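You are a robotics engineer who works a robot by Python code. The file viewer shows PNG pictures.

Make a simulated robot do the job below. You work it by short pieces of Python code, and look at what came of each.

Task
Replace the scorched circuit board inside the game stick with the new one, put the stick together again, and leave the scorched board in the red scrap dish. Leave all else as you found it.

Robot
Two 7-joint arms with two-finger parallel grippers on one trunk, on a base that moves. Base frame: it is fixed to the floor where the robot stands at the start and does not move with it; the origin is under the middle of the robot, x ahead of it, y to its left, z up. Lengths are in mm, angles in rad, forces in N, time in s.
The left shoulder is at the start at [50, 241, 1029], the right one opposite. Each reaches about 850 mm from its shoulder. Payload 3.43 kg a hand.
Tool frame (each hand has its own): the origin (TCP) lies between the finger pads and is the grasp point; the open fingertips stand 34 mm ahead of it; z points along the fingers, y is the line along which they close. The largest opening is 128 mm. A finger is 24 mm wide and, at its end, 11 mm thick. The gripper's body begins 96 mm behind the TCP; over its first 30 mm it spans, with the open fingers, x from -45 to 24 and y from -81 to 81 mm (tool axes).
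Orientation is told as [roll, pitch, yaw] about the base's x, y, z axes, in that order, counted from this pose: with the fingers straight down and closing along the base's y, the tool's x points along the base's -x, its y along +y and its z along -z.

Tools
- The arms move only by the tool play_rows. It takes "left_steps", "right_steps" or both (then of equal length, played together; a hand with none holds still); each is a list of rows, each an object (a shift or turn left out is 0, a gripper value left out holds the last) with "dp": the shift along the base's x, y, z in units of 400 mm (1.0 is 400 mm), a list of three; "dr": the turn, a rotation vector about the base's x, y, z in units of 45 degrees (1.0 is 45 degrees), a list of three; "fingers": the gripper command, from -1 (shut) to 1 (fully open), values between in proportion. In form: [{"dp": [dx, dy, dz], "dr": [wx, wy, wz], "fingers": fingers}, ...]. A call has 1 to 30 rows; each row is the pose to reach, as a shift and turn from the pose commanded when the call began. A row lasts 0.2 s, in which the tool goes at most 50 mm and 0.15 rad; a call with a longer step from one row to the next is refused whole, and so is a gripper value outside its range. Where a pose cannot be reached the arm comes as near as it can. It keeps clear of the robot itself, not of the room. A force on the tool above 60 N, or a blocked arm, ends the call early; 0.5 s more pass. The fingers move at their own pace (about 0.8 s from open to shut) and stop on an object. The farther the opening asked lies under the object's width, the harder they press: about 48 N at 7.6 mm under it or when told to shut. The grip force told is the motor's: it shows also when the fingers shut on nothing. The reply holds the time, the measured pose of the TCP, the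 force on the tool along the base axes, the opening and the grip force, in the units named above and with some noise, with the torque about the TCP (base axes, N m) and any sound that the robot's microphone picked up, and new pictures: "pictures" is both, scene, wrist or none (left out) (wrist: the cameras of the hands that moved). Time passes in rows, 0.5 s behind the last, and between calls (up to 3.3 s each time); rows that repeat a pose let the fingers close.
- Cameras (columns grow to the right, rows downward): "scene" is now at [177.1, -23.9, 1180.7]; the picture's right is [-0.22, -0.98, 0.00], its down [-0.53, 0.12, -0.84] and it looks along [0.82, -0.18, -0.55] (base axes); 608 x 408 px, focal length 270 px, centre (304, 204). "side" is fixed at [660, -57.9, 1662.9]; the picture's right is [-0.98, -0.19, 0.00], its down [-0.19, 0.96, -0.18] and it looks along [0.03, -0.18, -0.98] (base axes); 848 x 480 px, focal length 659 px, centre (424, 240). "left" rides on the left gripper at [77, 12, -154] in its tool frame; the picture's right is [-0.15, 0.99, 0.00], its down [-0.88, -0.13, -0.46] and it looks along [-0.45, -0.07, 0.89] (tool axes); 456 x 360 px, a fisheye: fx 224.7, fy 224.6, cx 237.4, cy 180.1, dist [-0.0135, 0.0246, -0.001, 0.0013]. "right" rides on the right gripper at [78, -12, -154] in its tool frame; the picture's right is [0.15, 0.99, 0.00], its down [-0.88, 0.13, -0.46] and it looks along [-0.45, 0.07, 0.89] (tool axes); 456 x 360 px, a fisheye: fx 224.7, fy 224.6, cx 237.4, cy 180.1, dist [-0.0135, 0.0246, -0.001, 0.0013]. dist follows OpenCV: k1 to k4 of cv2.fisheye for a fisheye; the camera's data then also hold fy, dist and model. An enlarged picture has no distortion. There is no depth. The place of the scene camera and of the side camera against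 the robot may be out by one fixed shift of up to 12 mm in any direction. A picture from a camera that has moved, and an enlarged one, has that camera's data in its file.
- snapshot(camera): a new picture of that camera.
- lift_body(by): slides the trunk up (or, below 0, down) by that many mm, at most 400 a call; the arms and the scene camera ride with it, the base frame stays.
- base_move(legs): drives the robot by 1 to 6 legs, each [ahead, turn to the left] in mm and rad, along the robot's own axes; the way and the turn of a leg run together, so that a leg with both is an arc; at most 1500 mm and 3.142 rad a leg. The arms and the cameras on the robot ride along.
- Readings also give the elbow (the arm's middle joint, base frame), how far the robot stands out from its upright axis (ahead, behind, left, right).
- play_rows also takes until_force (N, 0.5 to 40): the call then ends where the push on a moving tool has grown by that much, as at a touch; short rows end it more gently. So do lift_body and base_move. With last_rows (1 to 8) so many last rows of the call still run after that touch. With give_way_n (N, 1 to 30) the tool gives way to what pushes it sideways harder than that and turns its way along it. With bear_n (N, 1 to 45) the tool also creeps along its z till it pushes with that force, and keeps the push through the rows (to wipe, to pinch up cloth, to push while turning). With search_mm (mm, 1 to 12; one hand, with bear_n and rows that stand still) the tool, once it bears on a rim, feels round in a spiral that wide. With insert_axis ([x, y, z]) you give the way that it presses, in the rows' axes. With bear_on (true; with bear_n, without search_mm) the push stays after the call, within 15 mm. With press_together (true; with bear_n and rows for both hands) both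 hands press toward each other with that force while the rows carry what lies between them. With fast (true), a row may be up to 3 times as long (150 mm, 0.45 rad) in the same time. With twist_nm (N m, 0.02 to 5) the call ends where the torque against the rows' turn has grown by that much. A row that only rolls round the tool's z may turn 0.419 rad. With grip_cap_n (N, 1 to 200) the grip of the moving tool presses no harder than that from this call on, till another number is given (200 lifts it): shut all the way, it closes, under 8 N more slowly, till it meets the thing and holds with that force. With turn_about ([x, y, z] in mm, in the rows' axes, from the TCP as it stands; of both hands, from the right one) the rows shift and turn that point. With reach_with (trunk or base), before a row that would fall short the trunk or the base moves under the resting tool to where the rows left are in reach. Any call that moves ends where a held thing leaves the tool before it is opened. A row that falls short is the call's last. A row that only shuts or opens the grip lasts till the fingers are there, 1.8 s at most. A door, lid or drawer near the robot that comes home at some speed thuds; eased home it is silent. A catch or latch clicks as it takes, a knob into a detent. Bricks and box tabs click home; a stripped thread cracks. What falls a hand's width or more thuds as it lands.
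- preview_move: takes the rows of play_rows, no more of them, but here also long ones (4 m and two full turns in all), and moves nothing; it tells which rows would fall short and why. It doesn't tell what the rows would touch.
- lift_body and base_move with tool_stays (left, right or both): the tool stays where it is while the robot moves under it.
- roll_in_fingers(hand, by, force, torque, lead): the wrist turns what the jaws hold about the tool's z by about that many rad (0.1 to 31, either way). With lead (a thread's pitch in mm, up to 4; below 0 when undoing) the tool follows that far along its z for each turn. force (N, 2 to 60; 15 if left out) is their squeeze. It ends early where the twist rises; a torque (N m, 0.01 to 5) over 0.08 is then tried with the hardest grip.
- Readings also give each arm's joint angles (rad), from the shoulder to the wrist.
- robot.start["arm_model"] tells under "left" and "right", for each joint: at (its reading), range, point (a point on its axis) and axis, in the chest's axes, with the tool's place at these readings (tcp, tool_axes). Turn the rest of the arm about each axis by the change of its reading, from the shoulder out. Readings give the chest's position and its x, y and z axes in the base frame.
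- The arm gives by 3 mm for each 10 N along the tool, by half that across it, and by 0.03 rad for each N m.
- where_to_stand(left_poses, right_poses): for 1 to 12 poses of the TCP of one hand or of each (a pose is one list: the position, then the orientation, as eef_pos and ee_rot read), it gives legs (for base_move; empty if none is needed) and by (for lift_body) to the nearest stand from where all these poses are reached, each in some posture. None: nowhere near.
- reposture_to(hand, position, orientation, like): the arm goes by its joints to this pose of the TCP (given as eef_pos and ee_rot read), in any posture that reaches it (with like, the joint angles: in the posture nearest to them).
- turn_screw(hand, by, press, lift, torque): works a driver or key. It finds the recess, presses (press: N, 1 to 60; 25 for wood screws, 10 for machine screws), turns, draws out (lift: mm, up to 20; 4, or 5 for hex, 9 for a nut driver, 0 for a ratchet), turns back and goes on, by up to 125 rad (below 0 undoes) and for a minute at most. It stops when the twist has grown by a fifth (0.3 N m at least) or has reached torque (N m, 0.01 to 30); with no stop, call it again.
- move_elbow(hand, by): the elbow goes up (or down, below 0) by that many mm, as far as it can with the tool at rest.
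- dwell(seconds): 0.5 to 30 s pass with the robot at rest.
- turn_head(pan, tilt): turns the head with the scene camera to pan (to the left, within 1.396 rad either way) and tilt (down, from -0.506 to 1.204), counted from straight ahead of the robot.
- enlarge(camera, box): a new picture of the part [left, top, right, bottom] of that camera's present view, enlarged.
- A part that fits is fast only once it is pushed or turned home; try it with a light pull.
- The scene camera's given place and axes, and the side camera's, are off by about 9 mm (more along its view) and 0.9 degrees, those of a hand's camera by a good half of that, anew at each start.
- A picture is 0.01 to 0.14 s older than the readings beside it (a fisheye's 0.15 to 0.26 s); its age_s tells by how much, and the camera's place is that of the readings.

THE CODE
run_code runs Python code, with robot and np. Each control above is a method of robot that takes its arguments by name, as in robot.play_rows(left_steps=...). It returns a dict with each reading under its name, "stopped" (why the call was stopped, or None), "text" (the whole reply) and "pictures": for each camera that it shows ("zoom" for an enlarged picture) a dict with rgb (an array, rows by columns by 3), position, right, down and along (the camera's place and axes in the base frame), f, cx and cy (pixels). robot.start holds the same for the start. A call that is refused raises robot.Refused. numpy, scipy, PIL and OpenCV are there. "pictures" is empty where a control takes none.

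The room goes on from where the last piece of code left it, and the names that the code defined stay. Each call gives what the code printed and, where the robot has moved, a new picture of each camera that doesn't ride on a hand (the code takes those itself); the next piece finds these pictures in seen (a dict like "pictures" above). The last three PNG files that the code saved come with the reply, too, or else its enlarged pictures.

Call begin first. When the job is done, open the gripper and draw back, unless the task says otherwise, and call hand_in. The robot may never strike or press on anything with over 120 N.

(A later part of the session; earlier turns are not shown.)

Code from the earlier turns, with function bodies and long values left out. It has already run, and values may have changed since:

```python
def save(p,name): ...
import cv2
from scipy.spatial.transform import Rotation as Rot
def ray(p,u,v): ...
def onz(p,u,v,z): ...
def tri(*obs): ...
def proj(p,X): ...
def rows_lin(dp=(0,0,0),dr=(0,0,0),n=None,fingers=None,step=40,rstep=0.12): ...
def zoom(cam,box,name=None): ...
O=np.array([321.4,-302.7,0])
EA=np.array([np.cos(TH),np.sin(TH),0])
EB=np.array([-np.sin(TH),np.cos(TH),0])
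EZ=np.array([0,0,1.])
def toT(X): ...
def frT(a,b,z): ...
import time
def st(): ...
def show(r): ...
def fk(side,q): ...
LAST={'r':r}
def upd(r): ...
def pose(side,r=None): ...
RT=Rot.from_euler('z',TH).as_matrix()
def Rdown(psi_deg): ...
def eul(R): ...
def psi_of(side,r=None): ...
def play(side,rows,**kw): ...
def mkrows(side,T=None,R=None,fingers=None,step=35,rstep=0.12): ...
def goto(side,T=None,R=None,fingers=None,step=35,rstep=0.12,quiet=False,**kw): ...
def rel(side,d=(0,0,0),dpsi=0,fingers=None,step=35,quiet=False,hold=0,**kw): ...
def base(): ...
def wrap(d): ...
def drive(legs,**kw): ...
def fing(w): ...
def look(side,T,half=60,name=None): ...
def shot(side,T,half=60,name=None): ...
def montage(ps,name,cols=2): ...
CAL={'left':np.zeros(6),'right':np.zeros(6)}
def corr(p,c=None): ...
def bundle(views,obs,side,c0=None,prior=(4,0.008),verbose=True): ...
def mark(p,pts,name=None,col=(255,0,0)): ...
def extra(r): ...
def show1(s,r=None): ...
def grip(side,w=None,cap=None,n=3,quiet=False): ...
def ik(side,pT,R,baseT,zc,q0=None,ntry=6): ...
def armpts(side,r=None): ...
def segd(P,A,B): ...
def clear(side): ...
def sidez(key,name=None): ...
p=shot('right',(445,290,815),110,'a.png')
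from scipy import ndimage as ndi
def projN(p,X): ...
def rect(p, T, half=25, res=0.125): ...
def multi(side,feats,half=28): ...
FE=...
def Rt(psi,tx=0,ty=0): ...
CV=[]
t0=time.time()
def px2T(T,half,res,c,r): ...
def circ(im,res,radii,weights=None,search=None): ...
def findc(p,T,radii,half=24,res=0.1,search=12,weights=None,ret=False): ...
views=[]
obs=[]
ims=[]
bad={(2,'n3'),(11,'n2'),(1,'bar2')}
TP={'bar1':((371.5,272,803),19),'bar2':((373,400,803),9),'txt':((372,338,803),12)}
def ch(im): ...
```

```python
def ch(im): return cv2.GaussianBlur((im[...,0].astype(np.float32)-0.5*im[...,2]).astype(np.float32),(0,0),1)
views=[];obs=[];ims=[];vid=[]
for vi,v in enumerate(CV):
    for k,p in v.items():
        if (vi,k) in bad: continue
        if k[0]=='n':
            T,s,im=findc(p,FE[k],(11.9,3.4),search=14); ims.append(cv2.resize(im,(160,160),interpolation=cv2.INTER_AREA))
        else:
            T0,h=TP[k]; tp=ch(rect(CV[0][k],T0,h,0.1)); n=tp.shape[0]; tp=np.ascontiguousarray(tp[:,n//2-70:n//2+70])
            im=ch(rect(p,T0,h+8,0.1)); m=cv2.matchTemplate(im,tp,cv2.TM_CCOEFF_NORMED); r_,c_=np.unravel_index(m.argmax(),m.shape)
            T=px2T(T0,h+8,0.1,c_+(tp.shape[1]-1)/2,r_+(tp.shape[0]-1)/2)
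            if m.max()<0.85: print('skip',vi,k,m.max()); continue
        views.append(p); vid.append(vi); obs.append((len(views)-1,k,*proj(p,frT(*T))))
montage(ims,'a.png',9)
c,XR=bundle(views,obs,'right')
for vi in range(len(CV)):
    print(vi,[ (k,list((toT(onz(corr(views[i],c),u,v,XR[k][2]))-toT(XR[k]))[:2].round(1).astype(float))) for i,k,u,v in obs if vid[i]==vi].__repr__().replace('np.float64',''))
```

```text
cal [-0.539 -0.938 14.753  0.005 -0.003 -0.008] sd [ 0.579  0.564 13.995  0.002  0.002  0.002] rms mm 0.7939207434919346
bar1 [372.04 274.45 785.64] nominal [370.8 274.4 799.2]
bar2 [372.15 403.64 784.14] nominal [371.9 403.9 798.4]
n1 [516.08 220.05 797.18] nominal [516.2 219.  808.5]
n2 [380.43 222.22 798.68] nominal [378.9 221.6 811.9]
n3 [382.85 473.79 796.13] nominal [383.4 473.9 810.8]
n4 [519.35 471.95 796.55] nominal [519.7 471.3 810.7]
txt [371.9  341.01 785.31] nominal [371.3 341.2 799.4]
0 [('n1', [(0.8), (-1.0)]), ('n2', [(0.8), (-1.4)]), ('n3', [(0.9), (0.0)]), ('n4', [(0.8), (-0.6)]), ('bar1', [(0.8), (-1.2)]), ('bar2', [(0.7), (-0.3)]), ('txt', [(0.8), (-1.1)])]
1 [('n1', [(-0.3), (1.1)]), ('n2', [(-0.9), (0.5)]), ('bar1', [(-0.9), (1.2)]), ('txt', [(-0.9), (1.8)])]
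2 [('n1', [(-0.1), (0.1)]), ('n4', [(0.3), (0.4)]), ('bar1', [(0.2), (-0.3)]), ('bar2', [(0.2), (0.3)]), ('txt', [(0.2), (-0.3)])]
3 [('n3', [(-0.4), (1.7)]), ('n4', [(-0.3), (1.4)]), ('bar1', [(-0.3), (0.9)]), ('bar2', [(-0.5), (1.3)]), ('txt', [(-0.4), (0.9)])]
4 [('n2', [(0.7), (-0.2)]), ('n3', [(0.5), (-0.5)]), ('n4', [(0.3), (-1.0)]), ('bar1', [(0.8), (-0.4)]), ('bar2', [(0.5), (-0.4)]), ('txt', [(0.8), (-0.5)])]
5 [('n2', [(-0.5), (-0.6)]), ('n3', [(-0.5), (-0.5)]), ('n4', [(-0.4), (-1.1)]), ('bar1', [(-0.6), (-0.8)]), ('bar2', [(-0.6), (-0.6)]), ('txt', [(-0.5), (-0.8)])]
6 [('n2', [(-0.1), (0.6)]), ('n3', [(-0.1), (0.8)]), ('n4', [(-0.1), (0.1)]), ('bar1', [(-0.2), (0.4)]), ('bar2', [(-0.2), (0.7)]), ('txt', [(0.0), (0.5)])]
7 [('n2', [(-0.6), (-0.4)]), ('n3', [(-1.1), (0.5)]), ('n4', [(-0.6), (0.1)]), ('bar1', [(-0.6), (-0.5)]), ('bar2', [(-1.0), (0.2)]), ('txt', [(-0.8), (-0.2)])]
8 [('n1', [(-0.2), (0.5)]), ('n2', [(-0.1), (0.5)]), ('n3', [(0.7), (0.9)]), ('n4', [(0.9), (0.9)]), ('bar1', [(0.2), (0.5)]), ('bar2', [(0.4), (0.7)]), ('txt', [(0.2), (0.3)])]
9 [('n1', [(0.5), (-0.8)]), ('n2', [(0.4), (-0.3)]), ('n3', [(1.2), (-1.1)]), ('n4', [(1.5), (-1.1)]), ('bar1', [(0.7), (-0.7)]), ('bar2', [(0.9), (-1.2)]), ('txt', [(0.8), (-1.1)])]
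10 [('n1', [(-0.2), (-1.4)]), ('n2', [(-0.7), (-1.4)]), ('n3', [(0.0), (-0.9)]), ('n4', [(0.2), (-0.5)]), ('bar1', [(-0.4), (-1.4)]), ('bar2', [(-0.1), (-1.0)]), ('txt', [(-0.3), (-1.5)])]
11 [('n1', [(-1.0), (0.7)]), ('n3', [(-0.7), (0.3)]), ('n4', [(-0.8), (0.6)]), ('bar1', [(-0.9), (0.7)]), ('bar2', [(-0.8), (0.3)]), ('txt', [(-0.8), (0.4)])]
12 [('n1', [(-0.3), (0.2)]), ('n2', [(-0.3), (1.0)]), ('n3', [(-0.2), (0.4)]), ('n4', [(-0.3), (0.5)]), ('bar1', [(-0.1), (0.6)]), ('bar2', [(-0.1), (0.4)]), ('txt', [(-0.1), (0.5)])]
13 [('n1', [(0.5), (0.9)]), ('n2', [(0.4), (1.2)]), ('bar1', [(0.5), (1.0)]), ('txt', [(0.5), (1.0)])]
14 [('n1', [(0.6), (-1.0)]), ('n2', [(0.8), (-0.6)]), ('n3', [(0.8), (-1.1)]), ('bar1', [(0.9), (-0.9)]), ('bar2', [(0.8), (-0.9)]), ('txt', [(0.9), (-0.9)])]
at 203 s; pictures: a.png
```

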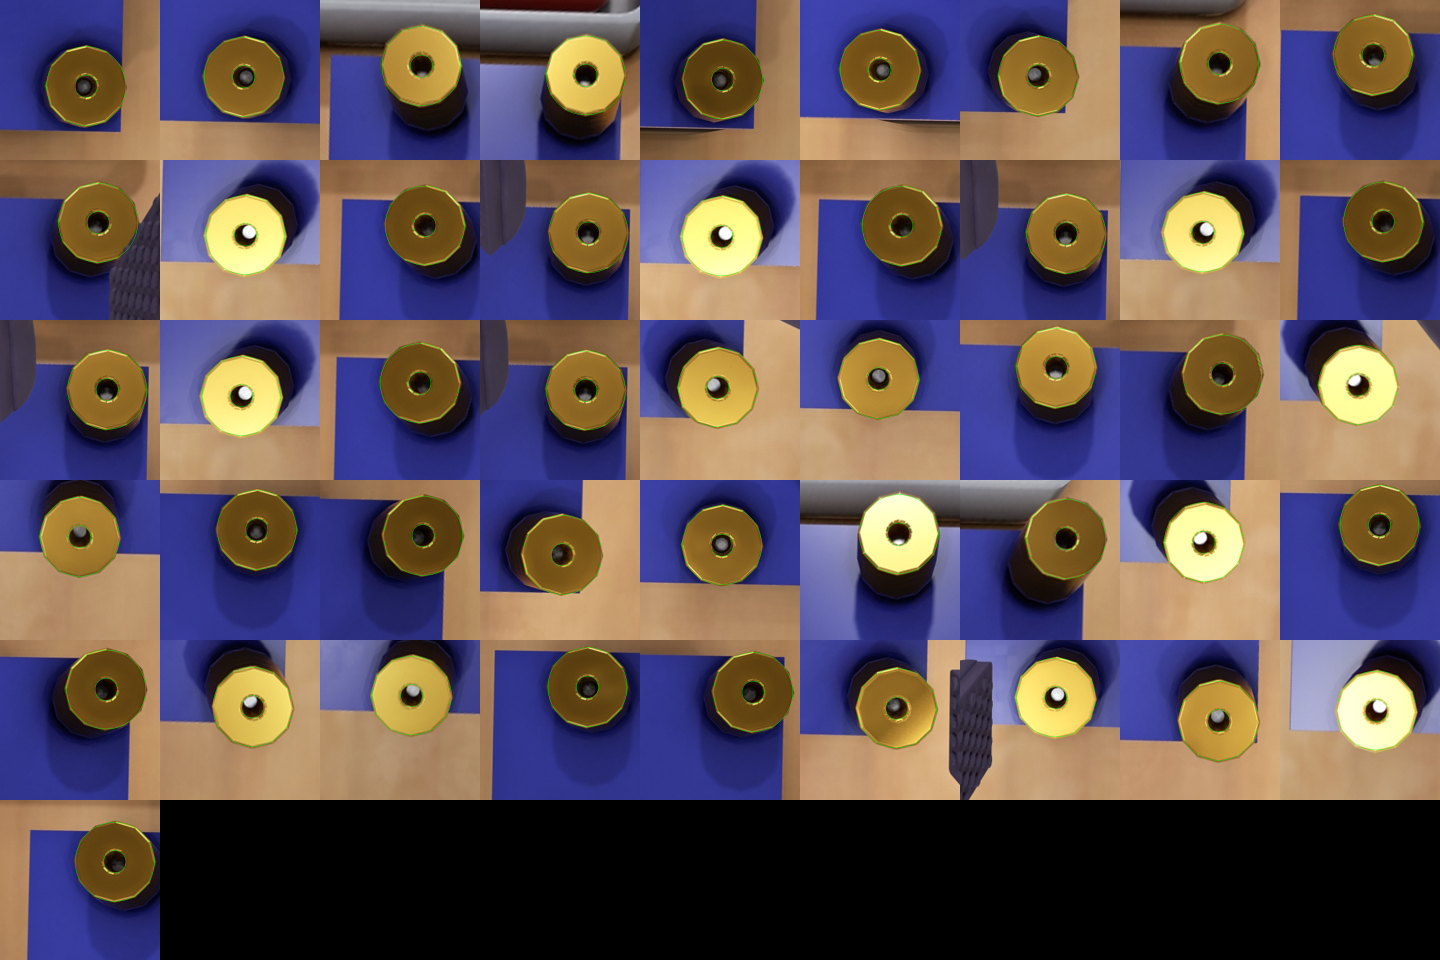

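```python
goto('right',(445,225,920),Rdown(-90),fingers=fing(4))
goto('right',(447,220,846),Rdown(-90),step=20)
r=rel('right',(0,0,-18),step=1.0,until_force=2.0)
r=upd(robot.dwell(seconds=0.6)); show1('right')
FT=shot('right',toT(pose('right')[0])-[0,0,34],35,'a.png')
rel('right',(0,0,40))
```

```text
right T [444.9 223.8 919.3] rp [-0.006, 0.001] psi -89.9 F [ 0.2 -0.5  0. ] M [ 0.01 -0.02  0.02] w 4.3 g 0.1  
right T [447.  217.7 847.4] rp [0.005, -0.002] psi -90.0 F [ 0.3 -0.1  0.5] M [ 0.02  0.01 -0.02] w 4.3 g 0.1  
right T [446.4 219.5 830.3] rp [0.005, -0.002] psi -90.0 F [-0.6  0.2  0.4] M [-0.01 -0.01  0.02] w 4.3 g 0.1 STOP:stopped in row 18 (right hand): the force on the tool changed by as much as was asked; the commanded pose now  
right T [446.4 219.7 830.3] rp [0.005, -0.002] psi -90.0 F [-0.9 -0.1 -0.1] M [0.   0.05 0.  ] w 4.3 g 0.1  
right T [444.5 220.2 868.7] rp [0.005, 0.0] psi -90.0 F [-0.3  0.1 -0.1] M [-0.01 -0.01  0.01] w 4.3 g 0.1
at 212 s; pictures: scene, side, a.png
```

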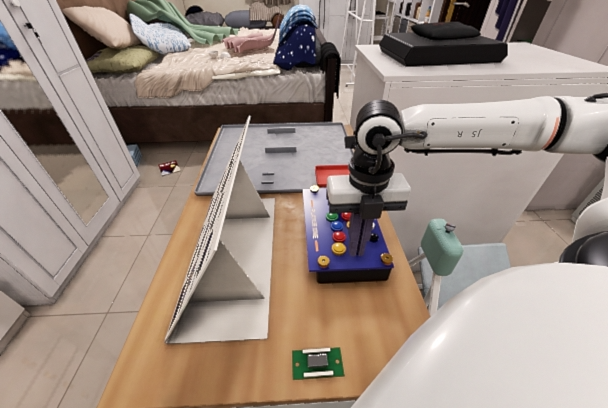

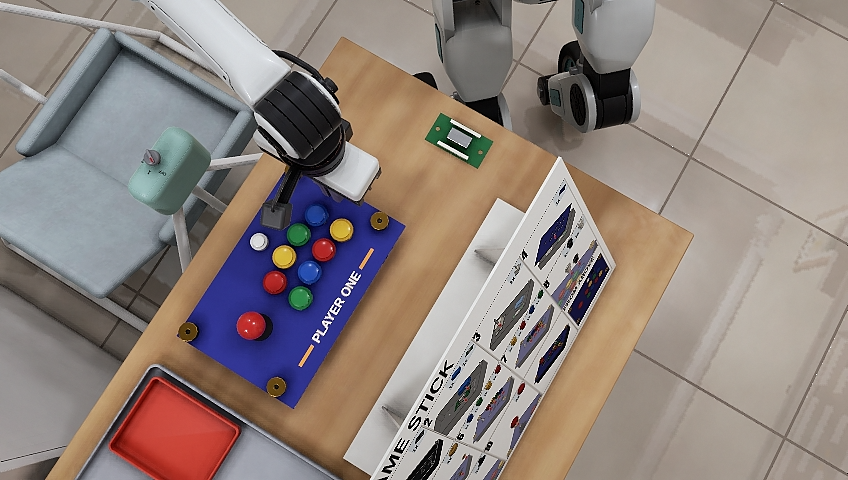

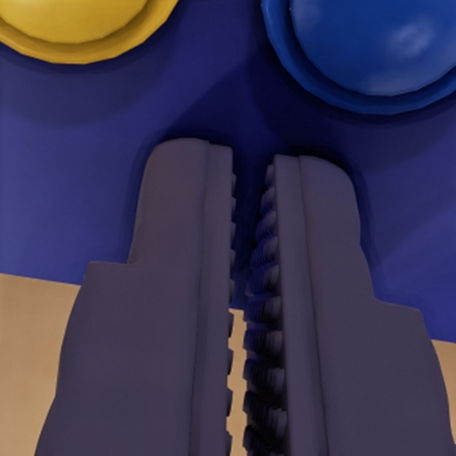

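```python
CAL['right']=c.copy(); CAL['right'][2]=c[2]-(796.3-785.2); print(CAL['right'])
ZP=796.3
q=corr(FT)
def toTool(p,X): return p['R'].T@(X-p['tcp'])
def ontool(p,u,v,zt):
    o,d=ray(p,u,v); o=toTool(p,o); d=p['R'].T@d; return o+d*(zt-o[2])/d[2]
print('tip corners',ontool(q,232,147,34),ontool(q,275,155,34))
def cshot(side,T,half=45,name=None): 
    p=corr(shot(side,T,half)); 
    if name: save(p,name)
    return p
goto('right',(447,290,935),Rdown(-90),fingers=1)
P1=cshot('right',(447,350,810),80,'a.png')
goto('right',(447,420,935),Rdown(90),fingers=1)
P2=cshot('right',(447,380,810),80,'b.png')
montage([rect(P1,(447,350,805),110,0.3),rect(P2,(447,350,805),110,0.3)],'c.png')
```

```text
[-0.539 -0.938  3.653  0.005 -0.003 -0.008]
tip corners [13.109 -2.973 34.   ] [12.894  2.982 34.   ]
right T [445.5 289.3 935.9] rp [0.0, -0.002] psi -90.0 F [ 0.  -0.4 -0.2] M [ 0.02  0.01 -0.02] w 127.7 g 0.0  
right T [450.1 379.1 935. ] rp [0.004, 0.005] psi 148.6 F [-0.4  0.2  0. ] M [-0.03 -0.01 -0.01] w 127.7 g 0.2  right hand out of reach, approached as far as the arm can: row 19 (row 19: joint 7 at its end (1 is at the shoulder); short by 3.0 mm and 0.087 rad)
at 219 s; pictures: scene, side, a.png, b.png, c.png
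```

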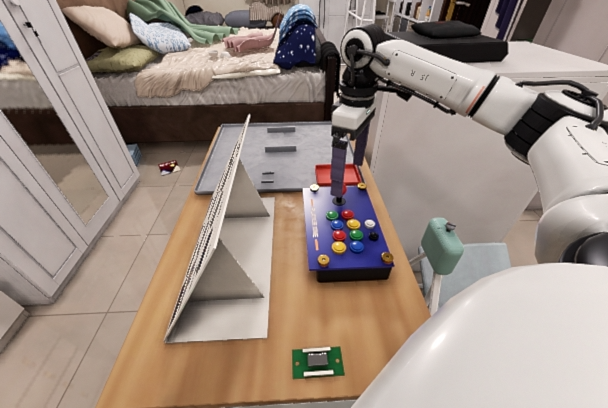

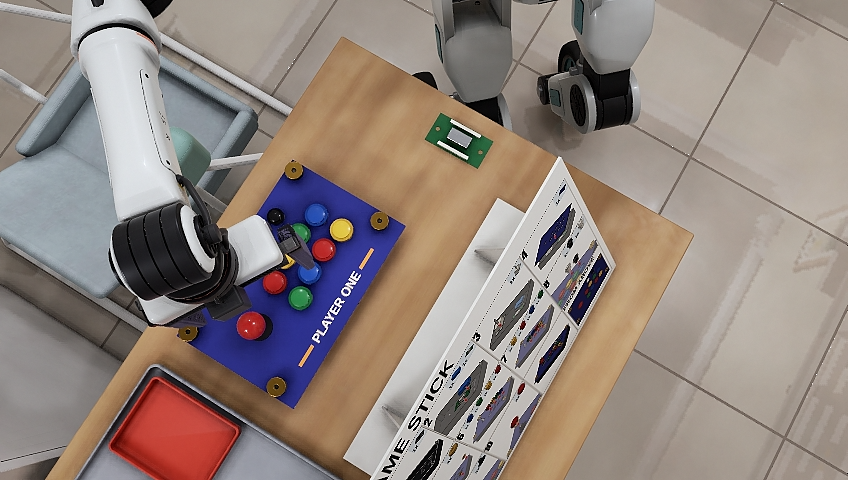

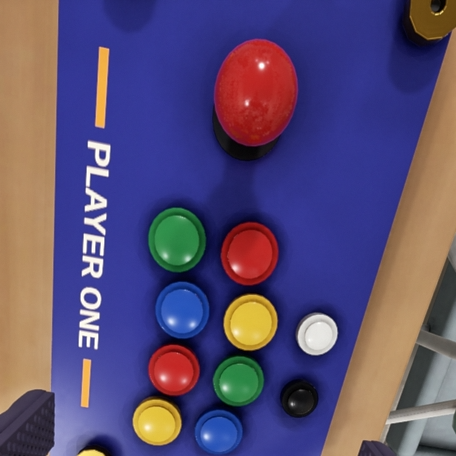

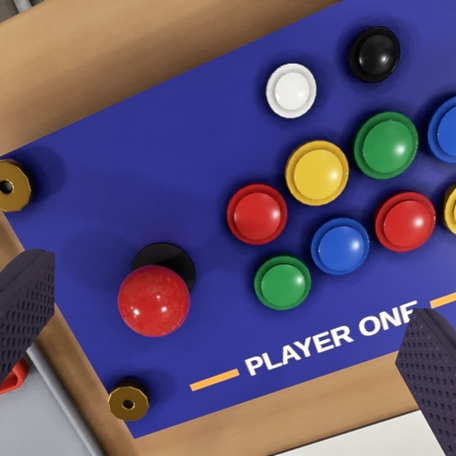

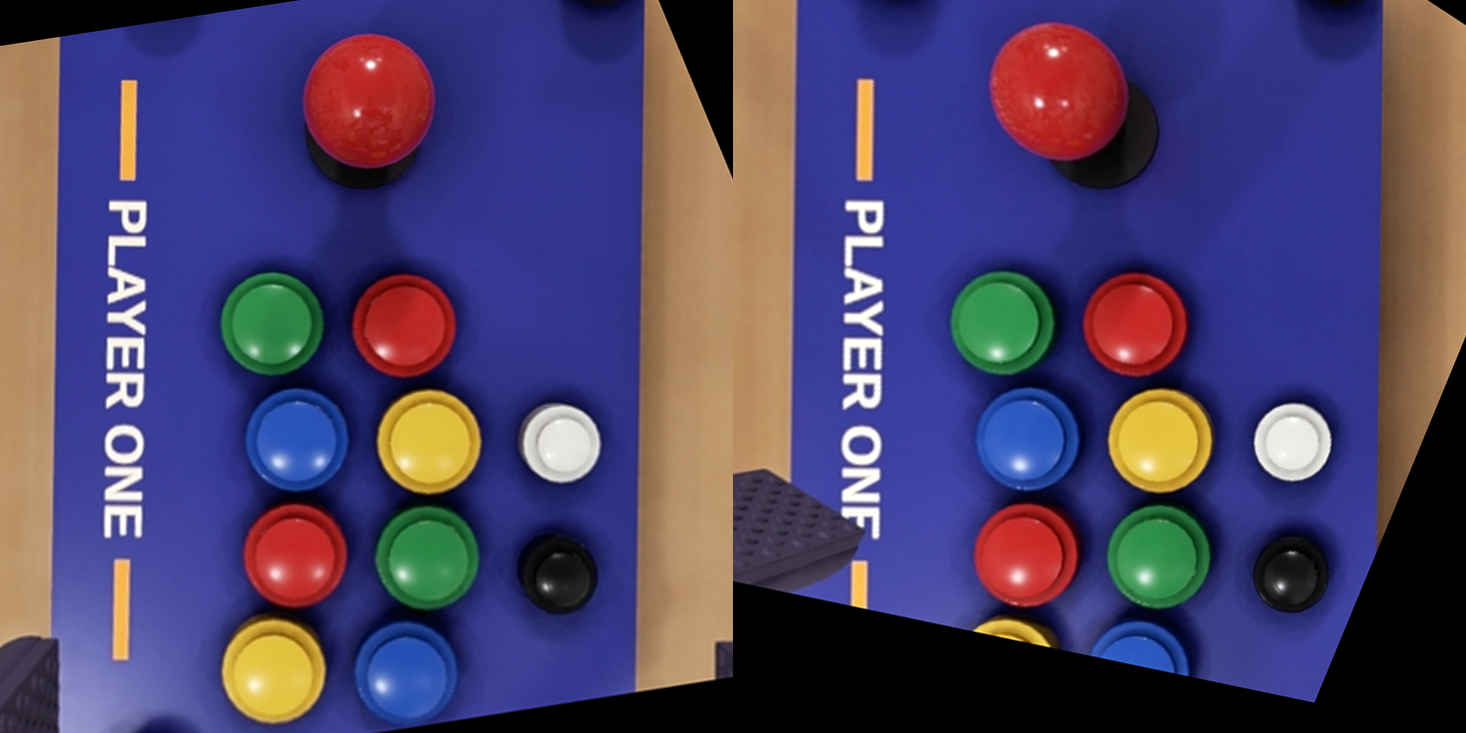

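```python
def mkrows(side,T=None,R=None,fingers=None,step=35,rstep=0.12):
    p,Rc=pose(side)
    dp=np.zeros(3) if T is None else frT(*T)-p
    dr=np.zeros(3) if R is None else Rot.from_matrix(R@Rc.T).as_rotvec()
    if abs(dr[2])>0.5 and np.hypot(dr[0],dr[1])<0.1:
        q7=LAST['r'][side+'_joint angles'][6]; sg=1 if side=='left' else -1
        alt=dr[2]-np.sign(dr[2])*2*np.pi
        if abs(q7+sg*dr[2])>2.95 and abs(q7+sg*alt)<abs(q7+sg*dr[2]): dr=np.array([0,0,alt])
        else: dr=np.array([0,0,dr[2]])
    return dp,dr
def goto(side,T=None,R=None,fingers=None,step=35,rstep=0.13,quiet=False,**kw):
    for it in range(4):
        dp,dr=mkrows(side,T,R)
        n=max(1,int(np.ceil(max(np.linalg.norm(dp)/step,np.linalg.norm(dr)/rstep))))
        if abs(dr[2])>2.6 or n>30:
            fr=min(0.6,29/n); r=play(side,rows_lin(dp*fr,dr*fr,fingers=fingers,step=step,rstep=rstep),**kw)
            if r['stopped']: break
            continue
        r=play(side,rows_lin(dp,dr,n=n,fingers=fingers),**kw)
        if R is not None and abs(dr[2])>0.5 and not r['stopped'] and it<3: 
            dp,dr=mkrows(side,T,R)
            if np.linalg.norm(dr)>0.006 and np.linalg.norm(dr)<0.1: r=play(side,rows_lin(dp,dr),**kw)
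        break
    if not quiet: show1(side,r)
    return r
def sphere(p,T,rad=16):
    im=np.asarray(p['rgb']).astype(int); m=((im[...,0]>1.8*im[...,1])&(im[...,0]>im[...,2]*1.1)&(im[...,0]>45))
    m=ndi.binary_fill_holes(ndi.binary_closing(m,iterations=2)); L,n=ndi.label(m); u,v=proj(p,frT(*T)); m=L==L[int(v),int(u)]
    cs=max(cv2.findContours(m.astype(np.uint8),cv2.RETR_EXTERNAL,cv2.CHAIN_APPROX_NONE)[0],key=len)[:,0,:]
    D=np.array([ray(p,*c_)[1] for c_ in cs]); 
    w=np.ones(len(D))
    for _ in range(6):
        x=np.linalg.lstsq(D*w[:,None],w,rcond=None)[0]; e=D@x-1; w=1/(1+(e/(2*np.median(abs(e))+1e-9))**2)
    ca=1/np.linalg.norm(x); return np.array(p['position']),x*ca,np.sqrt(1-ca*ca)
SP=[sphere(P,(447,423,840)) for P in (P1,P2)]
A=sum(np.eye(3)-np.outer(d,d) for o,d,s in SP); bb=sum((np.eye(3)-np.outer(d,d))@o for o,d,s in SP); Xb=np.linalg.solve(A,bb)
print(toT(Xb),[np.linalg.norm(Xb-o)*s for o,d,s in SP])
for o,d,s in SP: print(toT(o+d*17/s),toT(o+d*16.5/s))
BT={'g1':(418.5,363,805),'r1':(458,362,805),'b2':(426,328,805),'y2':(465.5,327,805)}
for k,T in BT.items(): print(k,[findc(P,T,(15,),search=4)[0].round(1) for P in (P1,P2)])
goto('right',(448,423,935),Rdown(0),fingers=fing(50))
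P3=cshot('right',(448,423,835),40,'a.png'); o,d,s=sphere(P3,(447,423,840)); print(toT(o+d*17/s),toT(o+d*16.5/s))
SP.append((o,d,s));A=sum(np.eye(3)-np.outer(d,d) for o,d,s in SP); bb=sum((np.eye(3)-np.outer(d,d))@o for o,d,s in SP); Xb=np.linalg.solve(A,bb)
print(toT(Xb),[np.linalg.norm(Xb-o)*s for o,d,s in SP])
```

```text
[446.091 421.711 840.024] [np.float64(17.01370226594872), np.float64(17.01819066098127)]
[446.038 421.447 840.172] [445.696 419.856 847.419]
[446.215 421.855 840.338] [448.436 419.763 847.588]
g1 [array([418.8, 362.8, 805. ]), array([418.2, 363.2, 805. ])]
r1 [array([458. , 362.2, 805. ]), array([458. , 362.8, 805. ])]
b2 [array([426.2, 328. , 805. ]), array([425.6, 328.2, 805. ])]
y2 [array([465.8, 327.4, 805. ]), array([465.4, 327.8, 805. ])]
right T [445.8 421.1 935.8] rp [0.002, 0.004] psi -0.1 F [-0.1  0.7 -0.3] M [-0.03  0.01 -0.01] w 50.3 g 0.0  
[443.004 421.532 841.723] [440.845 421.173 848.935]
[445.316 422.289 836.65 ] [np.float64(17.241375109601442), np.float64(17.239590378326913), np.float64(17.368488064103122)]
at 226 s; pictures: scene, side, a.png
```

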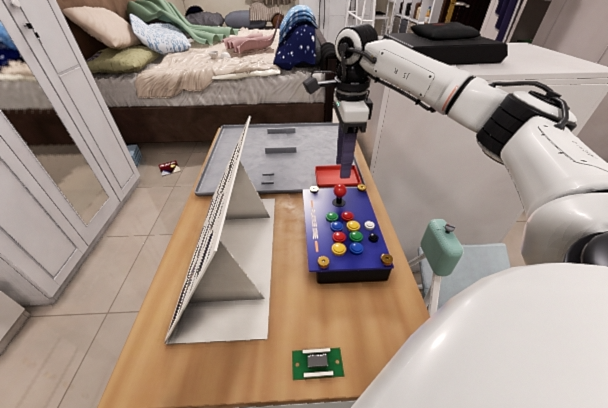

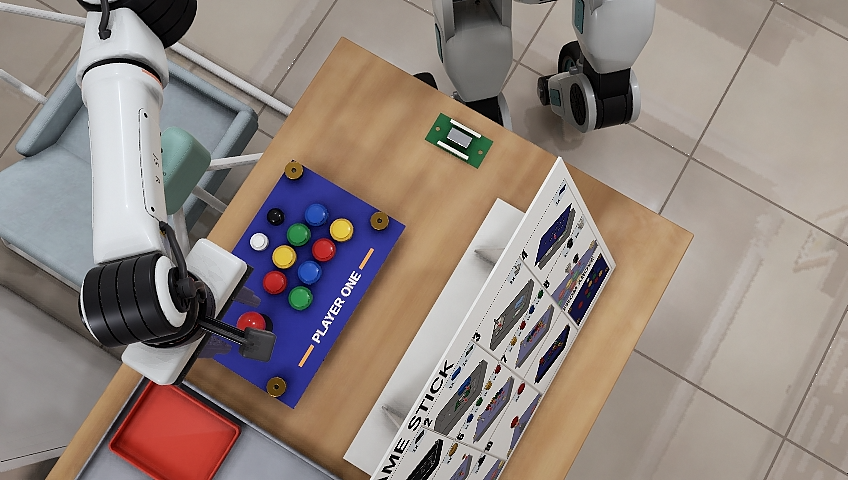

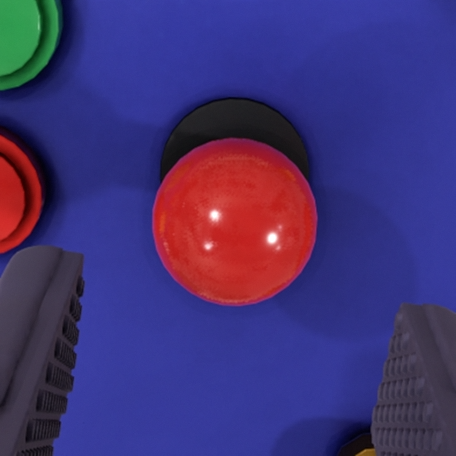

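```python
NUT={k:toT(XR[k])[:2] for k in('n1','n2','n3','n4')}; ZN=808.3
def cur(side): return toT(pose(side)[0])
def see(side,T,radii,half=35,search=6,weights=None,rh=20):
    p=cshot(side,T,half); X,s,im=findc(p,T,radii,half=rh,search=search,weights=weights)
    t=toTool(p,frT(*X)); return X,t,s,im,p
def servo(side,T,z,radii,tol=0.35,n=4,off=(0,0),**kw):
    # bring the tool axis over the circle at T, with the TCP at height z
    for i in range(n):
        X,t,s,im,p=see(side,T,radii,**kw); T=X; e=t[:2]-np.array(off); dz=z-cur(side)[2]
        print('  seen',X.round(1),'in tool',t.round(2),'score',round(s,2),'dz',round(dz,1))
        if (np.linalg.norm(e)<tol and abs(dz)<0.7) or i==n-1: break
        d=RT.T@(p['R']@np.array([e[0],e[1],0])); d[2]=dz
        rel(side,d*(0.8 if np.linalg.norm(d)<3 else 1),step=4,quiet=True)
    return X,t,im,p
goto('right',(*NUT['n2'],900),Rdown(-40),fingers=fing(36))
goto('right',(*NUT['n2'],ZN+34+8),Rdown(-40),step=15); clear('right')
X,t,im1,p=servo('right',(*NUT['n2'],ZN),ZN+34+5,(11.9,3.4),tol=0.6)
X,t,im2,p=servo('right',X,ZP+34+2,(11.9,3.4))
montage([im1,im2,p],'a.png',3); show1('right')
```

```text
right T [381.6 219.5 900.1] rp [0.005, -0.001] psi -40.1 F [-0.7 -0.   0. ] M [ 0.   -0.01 -0.01] w 36.0 g 0.1  
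right T [381.8 224.5 849.2] rp [-0.003, 0.004] psi -40.0 F [ 0.  -0.3 -0.7] M [ 0.02  0.01 -0.02] w 36.0 g 0.0  
right axis distance to sheet: upper 357.0 fore 178.0 hand 161.0 elbow [ 679.  170. 1097.] q [0.963, 1.375, -1.07, 2.107, -1.716, 1.539, 0.578]
  seen [379.7 222.1 808.3] in tool [-0.14 -3.09 40.71] score 1.38 dz -1.7
  seen [379.6 221.1 808.3] in tool [-0.89 -2.08 41.2 ] score 1.32 dz -2.2
  seen [380.1 221.6 808.3] in tool [-1.4  -1.03 38.09] score 1.35 dz 0.9
  seen [380.8 221.7 808.3] in tool [ 0.07  1.81 37.89] score 1.32 dz 1.1
  seen [380.9 221.7 808.3] in tool [-0.08  1.75 37.89] score 1.31 dz -13.9
  seen [377.6 221.8 808.3] in tool [ 2.25 -0.64 24.12] score 1.31 dz -0.1
  seen [379.6 220.8 808.3] in tool [-1.83  0.52 24.59] score 1.22 dz -0.6
  seen [380.2 222.1 808.3] in tool [ 0.35  1.65 24.8 ] score 1.25 dz -0.8
right T [379.6 220.6 833.1] rp [-0.003, 0.005] psi -40.0 F [-0.6 -0.6  1.3] M [-0.   -0.02  0.  ] w 36.0 g 0.1
at 237 s; pictures: scene, side, a.png
```

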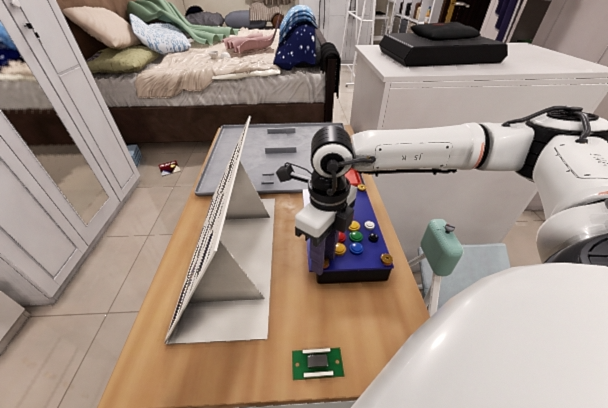

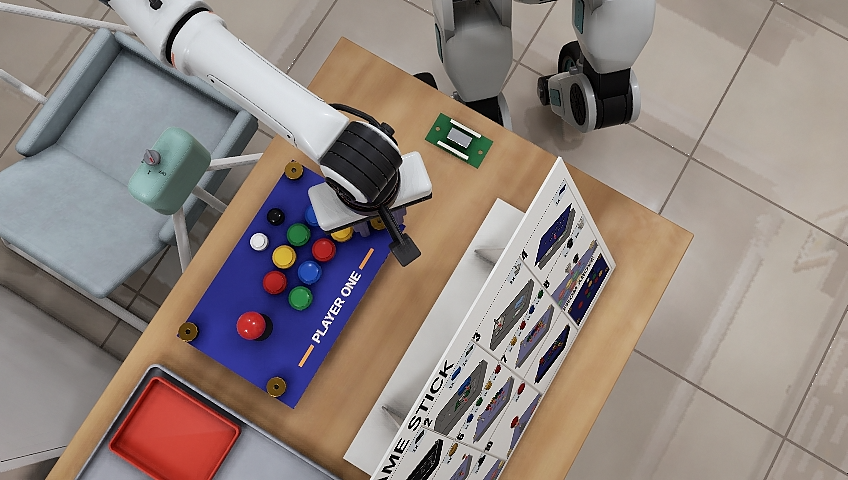

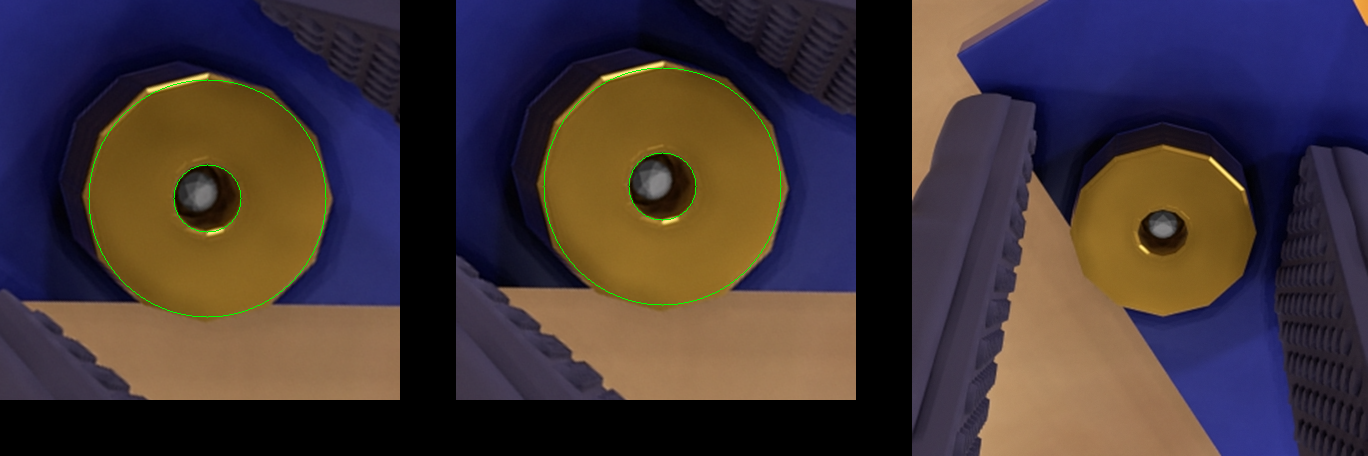

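```python
rel('right',(0,0,18),step=5)
def logline(tag):
    X,t,s,im,p=see('right',(*NUT['n2'],ZN),(11.9,3.4)); r=LAST['r']
    print(tag,'tcp',cur('right').round(2),'camTCP',(cur('right')+np.r_[NUT['n2'],ZN]-X)[:2].round(2),'rot',r['right_ee_rot'],'chest',r['chest position'],r['chest axes'][2][:2],'q',r['right_joint angles'])
logline('start')
for d in ((0,0,0),(0,0,0),(.5,0,0),(.5,0,0),(.5,0,0),(.5,0,0),(-.5,0,0),(-.5,0,0),(-.5,0,0),(0,.5,0),(0,.5,0),(0,.5,0),(0,-.5,0),(0,-.5,0),(0,0,-1),(0,0,-1),(0,0,1)):
    rel('right',d,quiet=True); logline(str(d).ljust(14))
```

```text
right T [379.8 220.2 850.6] rp [-0.003, 0.006] psi -39.8 F [-0.3  0.1  0.9] M [ 0.01  0.   -0.03] w 36.0 g 0.1  
start tcp [379.74 220.45 850.6 ] camTCP [379.79 221.  ] rot [-0.002, 0.005, -1.036] chest [567.9, -692.1, 1133.5] [0.0, 0.0] q [0.96, 1.363, -1.063, 2.117, -1.721, 1.548, 0.597]
(0, 0, 0)      tcp [379.67 220.32 850.5 ] camTCP [379.62 220.87] rot [-0.002, 0.005, -1.036] chest [567.9, -692.1, 1133.4] [0.0, 0.0] q [0.96, 1.361, -1.063, 2.117, -1.721, 1.548, 0.597]
(0, 0, 0)      tcp [379.67 220.32 850.5 ] camTCP [379.62 220.87] rot [-0.002, 0.005, -1.036] chest [567.9, -692.1, 1133.4] [0.0, 0.0] q [0.96, 1.363, -1.063, 2.117, -1.721, 1.548, 0.597]
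(0.5, 0, 0)    tcp [379.64 220.42 850.5 ] camTCP [379.59 220.97] rot [-0.002, 0.005, -1.036] chest [567.9, -692.1, 1133.4] [0.0, 0.0] q [0.96, 1.363, -1.063, 2.117, -1.721, 1.548, 0.597]
(0.5, 0, 0)    tcp [380.  221.5 850.5] camTCP [380.45 221.45] rot [-0.004, 0.005, -1.037] chest [567.9, -692.1, 1133.4] [0.0, 0.0] q [0.958, 1.368, -1.063, 2.119, -1.719, 1.545, 0.595]
(0.5, 0, 0)    tcp [380.11 220.58 850.6 ] camTCP [381.16 221.13] rot [-0.004, 0.005, -1.037] chest [567.9, -692.1, 1133.5] [0.0, 0.0] q [0.956, 1.372, -1.063, 2.121, -1.719, 1.543, 0.593]
(0.5, 0, 0)    tcp [383.02 220.44 849.4 ] camTCP [384.07 220.59] rot [-0.004, 0.005, -1.037] chest [567.9, -692.1, 1133.5] [0.0, 0.0] q [0.955, 1.377, -1.063, 2.122, -1.717, 1.539, 0.592]
(-0.5, 0, 0)   tcp [382.33 220.3  850.4 ] camTCP [382.18 219.95] rot [-0.003, 0.005, -1.036] chest [567.9, -692.1, 1133.4] [0.0, 0.0] q [0.956, 1.372, -1.063, 2.121, -1.719, 1.543, 0.593]
(-0.5, 0, 0)   tcp [382.43 220.34 850.4 ] camTCP [382.28 219.99] rot [-0.003, 0.005, -1.036] chest [567.9, -692.1, 1133.4] [0.0, 0.0] q [0.956, 1.374, -1.063, 2.122, -1.719, 1.543, 0.593]
(-0.5, 0, 0)   tcp [379.48 220.89 850.5 ] camTCP [379.13 222.04] rot [-0.003, 0.005, -1.036] chest [567.9, -692.1, 1133.4] [0.0, 0.0] q [0.956, 1.368, -1.063, 2.121, -1.721, 1.545, 0.595]
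(0, 0.5, 0)    tcp [379.65 221.59 850.2 ] camTCP [380.2  221.24] rot [-0.003, 0.005, -1.036] chest [567.9, -692.1, 1133.4] [0.0, 0.0] q [0.956, 1.368, -1.061, 2.115, -1.719, 1.545, 0.592]
(0, 0.5, 0)    tcp [379.65 221.59 850.2 ] camTCP [380.2  221.34] rot [-0.003, 0.005, -1.036] chest [567.9, -692.1, 1133.4] [0.0, 0.0] q [0.956, 1.368, -1.063, 2.117, -1.719, 1.545, 0.592]
(0, 0.5, 0)    tcp [379.65 221.59 850.2 ] camTCP [380.1  221.24] rot [-0.003, 0.005, -1.036] chest [567.9, -692.1, 1133.4] [0.0, 0.0] q [0.956, 1.368, -1.063, 2.117, -1.719, 1.545, 0.592]
(0, -0.5, 0)   tcp [381.98 220.71 850.6 ] camTCP [381.63 222.36] rot [-0.003, 0.005, -1.036] chest [567.9, -692.1, 1133.4] [0.0, 0.0] q [0.955, 1.37, -1.063, 2.117, -1.721, 1.541, 0.59]
(0, -0.5, 0)   tcp [380.15 220.17 849.5 ] camTCP [380.7  220.92] rot [-0.005, 0.005, -1.037] chest [567.9, -692.1, 1133.4] [0.0, 0.0] q [0.956, 1.37, -1.061, 2.117, -1.719, 1.543, 0.59]
(0, 0, -1)     tcp [380.35 221.41 849.1 ] camTCP [381.9  220.36] rot [-0.005, 0.005, -1.037] chest [567.9, -692.1, 1133.4] [0.0, 0.0] q [0.955, 1.37, -1.063, 2.117, -1.721, 1.541, 0.59]
(0, 0, -1)     tcp [381.54 222.25 847.2 ] camTCP [382.99 222.3 ] rot [-0.005, 0.004, -1.035] chest [567.9, -692.1, 1133.4] [0.0, 0.0] q [0.949, 1.368, -1.065, 2.115, -1.726, 1.536, 0.59]
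(0, 0, 1)      tcp [379.05 221.48 849.  ] camTCP [379.5  222.23] rot [-0.005, 0.004, -1.034] chest [567.9, -692.1, 1133.4] [0.0, 0.0] q [0.955, 1.367, -1.063, 2.115, -1.723, 1.543, 0.593]
at 254 s; pictures: scene, side, 418_zoom.png, 422_zoom.png, 426_zoom.png
```

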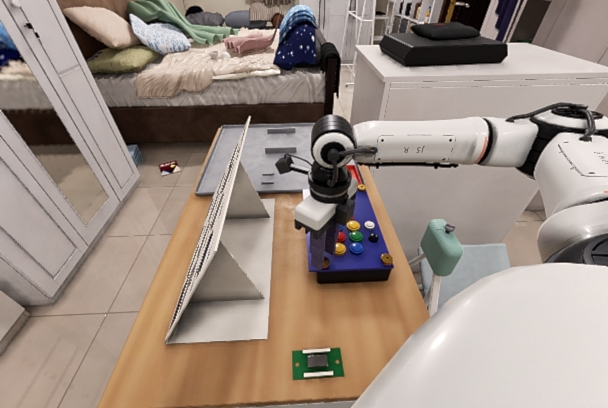

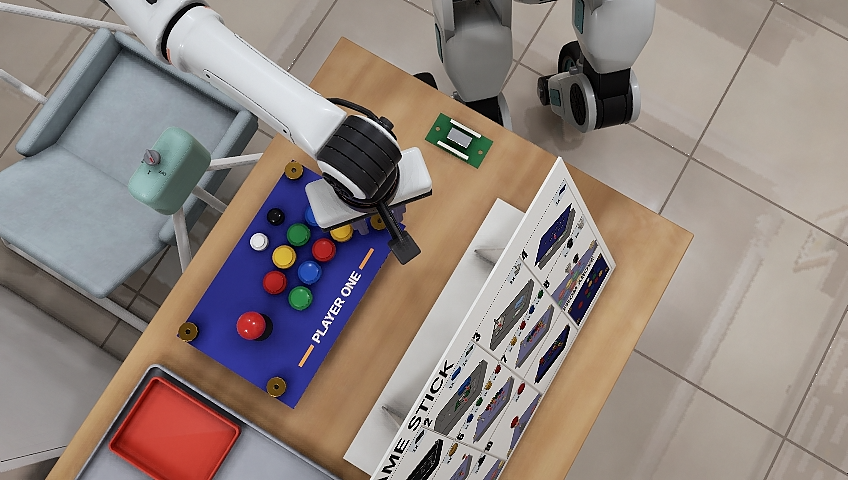

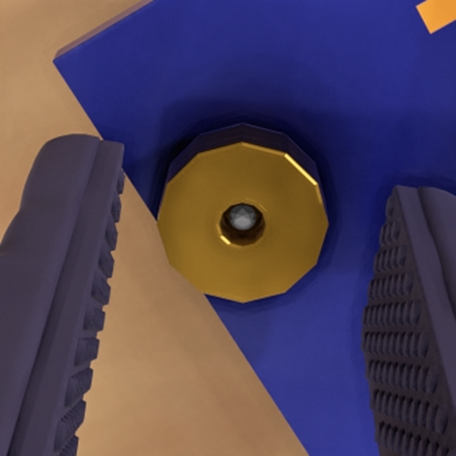

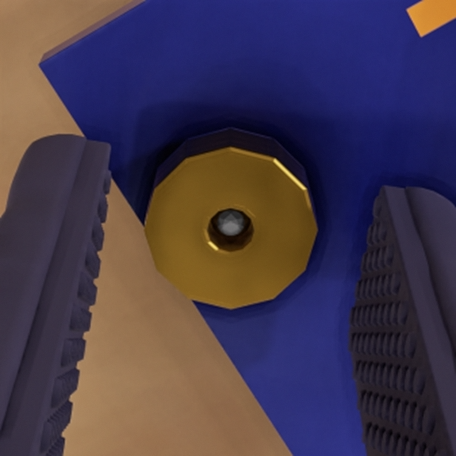

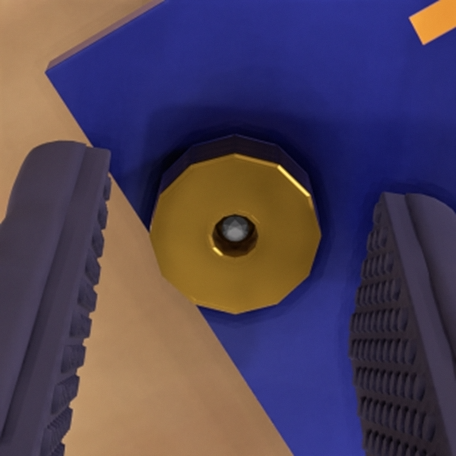

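```python
CMD={}
def reset(side,var=1.3):
    p,R=pose(side); CMD[side]={'p':toT(p),'v':np.ones(3)*var,'R':R,'vr':1.0}
reset('left');reset('right'); CMD['right']['p']=np.array([380.7,221.2,849.2]); CMD['right']['v'][:]=0.2
def play(side,rows,**kw):
    r=upd(robot.play_rows(**{side+'_steps':rows},**kw)); C=CMD[side]; p,R=pose(side); m=toT(p)
    dp=RT.T@np.array(rows[-1].get('dp',[0,0,0]))*400; dr=np.array(rows[-1].get('dr',[0,0,0]))*np.pi/4
    special=any(k in kw for k in('bear_n','give_way_n','turn_about','search_mm')) or 'out of reach' in r['text']
    if special or (r['stopped'] and 'row\'s line' not in r['stopped']): reset(side); return r
    pred=C['p']+dp; C['R']=Rot.from_rotvec(dr).as_matrix()@C['R']
    if r['stopped']:
        if np.linalg.norm(dr)>0.02 or 'last_rows' in kw: reset(side); return r
        u=dp/np.linalg.norm(dp); pred=C['p']+u*((m-C['p'])@u); C['v']=C['v']+u*u*1.0
    F=np.linalg.norm(r[side+'_ft_force'])
    if np.linalg.norm(m-pred)>5 and F<6: print('(cmd reset',(m-pred).round(1),')'); reset(side); return r
    if (np.linalg.norm(dp)>0.9 or np.linalg.norm(dr)>0.01) and F<4:
        C['v']=C['v']+0.01; k=C['v']/(C['v']+1.3); pred=pred+k*(m-pred); C['v']=C['v']*(1-k)
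        C['vr']+=0.01; k=C['vr']/(C['vr']+1); C['R']=Rot.from_rotvec(k*Rot.from_matrix(R@C['R'].T).as_rotvec()).as_matrix()@C['R']; C['vr']*=(1-k)
    C['p']=pred
    return r
def mkrows(side,T=None,R=None):
    C=CMD[side]
    dp=np.zeros(3) if T is None else RT@(np.array(T,float)-C['p'])
    dr=np.zeros(3) if R is None else Rot.from_matrix(R@C['R'].T).as_rotvec()
    if abs(dr[2])>0.5 and np.hypot(dr[0],dr[1])<0.1:
        q7=LAST['r'][side+'_joint angles'][6]; sg=1 if side=='left' else -1
        alt=dr[2]-np.sign(dr[2])*2*np.pi
        if abs(q7+sg*dr[2])>2.95 and abs(q7+sg*alt)<abs(q7+sg*dr[2]): dr=np.array([0,0,alt])
        else: dr=np.array([0,0,dr[2]])
    return dp,dr
def force(side,t=0.8):
    r=upd(robot.dwell(seconds=t)); return (RT.T@np.array(r[side+'_ft_force'])).round(1),(RT.T@np.array(r[side+'_moment'])).round(3)
goto('right',(*NUT['n2'],ZP+34+2),Rdown(-45),step=4)
X,t,s,im1,p=see('right',(*NUT['n2'],ZN),(11.9,3.4)); print(X,t)
grip('right',None,20); print(force('right'))
X,t,s,im2,p2=see('right',(*NUT['n2'],ZN),(11.9,3.4)); print(X,t)
r=play('right',rows_lin((0,0,0),(0,0,np.pi/2),n=15),twist_nm=0.3); show1('right'); print(force('right'))
X,t,s,im3,p3=see('right',(*NUT['n2'],ZN),(11.9,3.4)); print(X,t)
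montage([im1,im2,im3,p,p2,p3],'a.png',3)
```

```text
right T [377.9 223.  832.5] rp [0.001, -0.003] psi -45.0 F [ 0.1 -0.3 -0.4] M [-0.03  0.01 -0.03] w 36.0 g 0.0  
[380.277 221.57  808.3  ] [-2.522  0.709 24.308]
right T [378.  222.8 832.6] rp [0.0, -0.003] psi -45.0 F [-0.1  0.2 -0.5] M [-0.01 -0.   -0.05] w 23.6 g 18.6  
(array([ 0.6,  0.2, -0.1]), array([-0.026,  0.012,  0.01 ]))
[380.277 221.47  808.3  ] [-2.503  0.706 24.308]
right T [380.1 220.5 831.1] rp [-0.001, 0.001] psi 45.4 F [ 0.6 -4.4  0.3] M [0.01 0.06 0.01] w 23.6 g 18.5  
(array([ 0.6, -3.8,  0. ]), array([-0.001,  0.032, -0.06 ]))
[380.377 221.17  808.3  ] [-0.67   0.382 22.798]
at 264 s; pictures: scene, side, a.png
```

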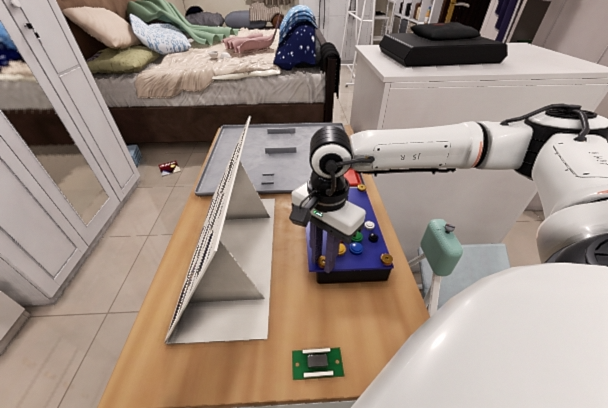

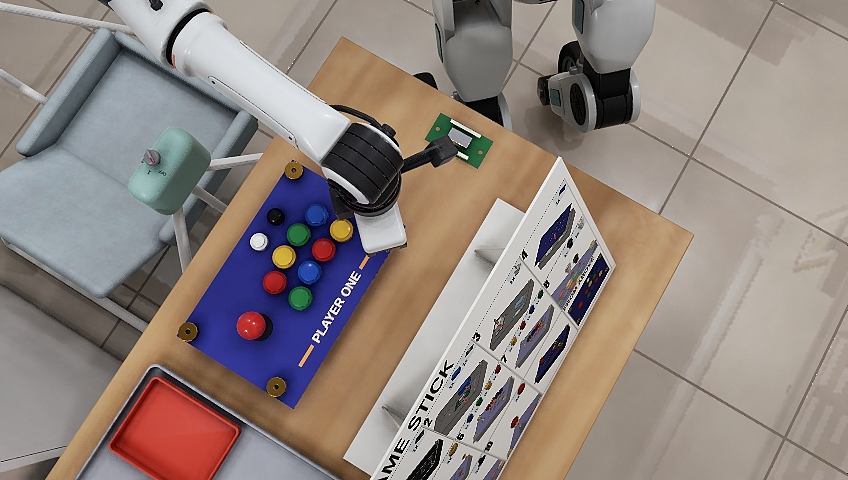

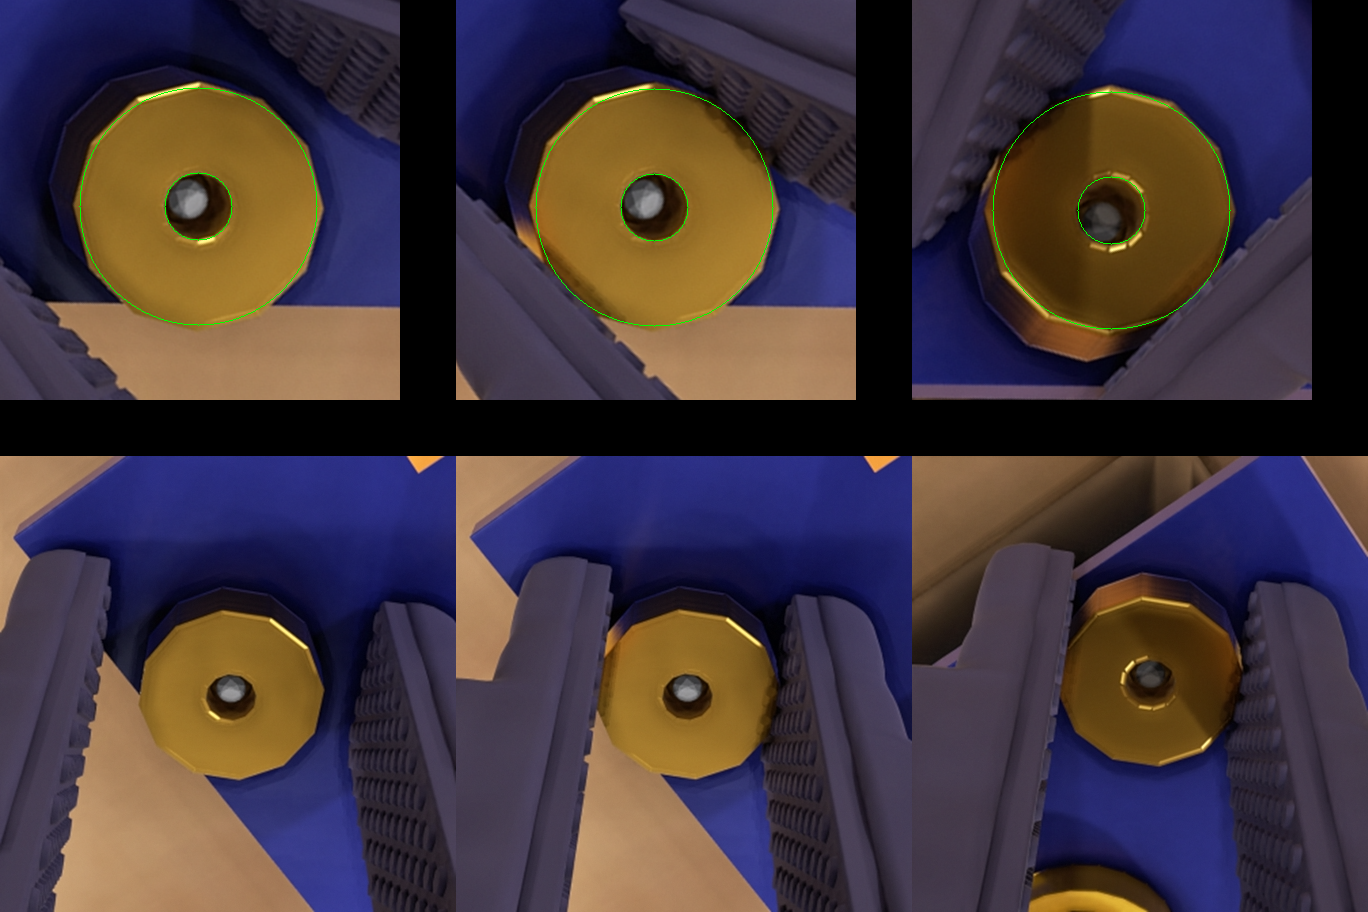

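```python
def head(T,half=26,name=None):
    h=robot.snapshot(camera='scene')['pictures']['scene']; u,v=proj(h,frT(*T)); return zoom('scene',[u-half*1.49,v-half,u+half*1.49,v+half],name)
def roll(side,by,**kw):
    r=upd(robot.roll_in_fingers(hand=side,by=by,**kw)); old=CMD[side]['p'].copy(); reset(side); show1(side); return r
grip('right',34)
goto('right',(380.4,221.7,ZP+34+2),Rdown(-45),rstep=0.14)
H0=head((380,222,808),17)
r=roll('right',-6.28,force=15,lead=-1.0); print(r['text'])
H1=head((380,222,808),17)
X,t,s,im3,p3=see('right',(*NUT['n2'],ZN),(11.9,3.4)); print(X,t)
montage([H0,H1,im3,p3],'a.png',2)
```

```text
right T [380.1 220.5 831.1] rp [-0.002, 0.001] psi 45.5 F [-0.6 -0.2 -0.1] M [ 0.03  0.01 -0.03] w 33.4 g 0.0  
right T [379.5 222.  831.3] rp [0.0, 0.0] psi -45.0 F [-0.6 -0.7 -0.9] M [ 0.01  0.   -0.01] w 33.4 g 0.0  
right T [381.  223.1 833.1] rp [-0.001, 0.0] psi 135.1 F [0.3 0.2 0.2] M [-0.   -0.02 -0.03] w 38.1 g 0.0  fingers rolled: -6.283 | strokes: 3
time_s: 291.7
left_eef_pos: [262.6, -502.8, 1101.0]
left_ee_rot: [-0.001, 0.0, 1.907]
left_ft_force: [1.1, -0.3, 0.9]
left_mean force: [-0.11, 0.18, 0.08]
left_moment: [0.0, 0.01, -0.01]
left_gripper_width: 50.0
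left_grip_force: 0.1
left_joint angles: [2.328, 0.942, -1.644, 2.171, -0.89, 1.756, -1.934]
left_elbow: [49.9, -701.7, 1267.0]
right_eef_pos: [754.9, -218.8, 833.1]
right_ee_rot: [-0.001, 0.0, 2.02]
right_ft_force: [0.4, 0.1, 0.2]
right_mean force: [-0.09, -0.25, 0.04]
right_moment: [-0.01, -0.02, -0.03]
right_gripper_width: 38.1
right_grip_force: 0.0
right_joint angles: [0.824, 1.342, -0.967, 2.101, -1.772, 1.538, -2.47]
right_elbow: [1014.8, -367.4, 1083.2]
trunk travel left (down, up): [-305.0, 96.0]
robot x, y, heading: [565.8, -687.9, 1.98]
stands out: [409.0, 280.0, 540.0, 606.0]
chest position: [567.9, -692.1, 1133.5]
chest axes: [[-0.3962, 0.9182, 0.0], [-0.9182, -0.3962, 0.0], [0.0, 0.0, 1.0]]
head pan, tilt: [-0.798, 0.702]
stops so far: 1
fingers rolled: -6.283
strokes: 3
[379.877 222.07  808.3  ] [-0.063  1.581 24.798]
at 292 s; pictures: scene, side, a.png
```

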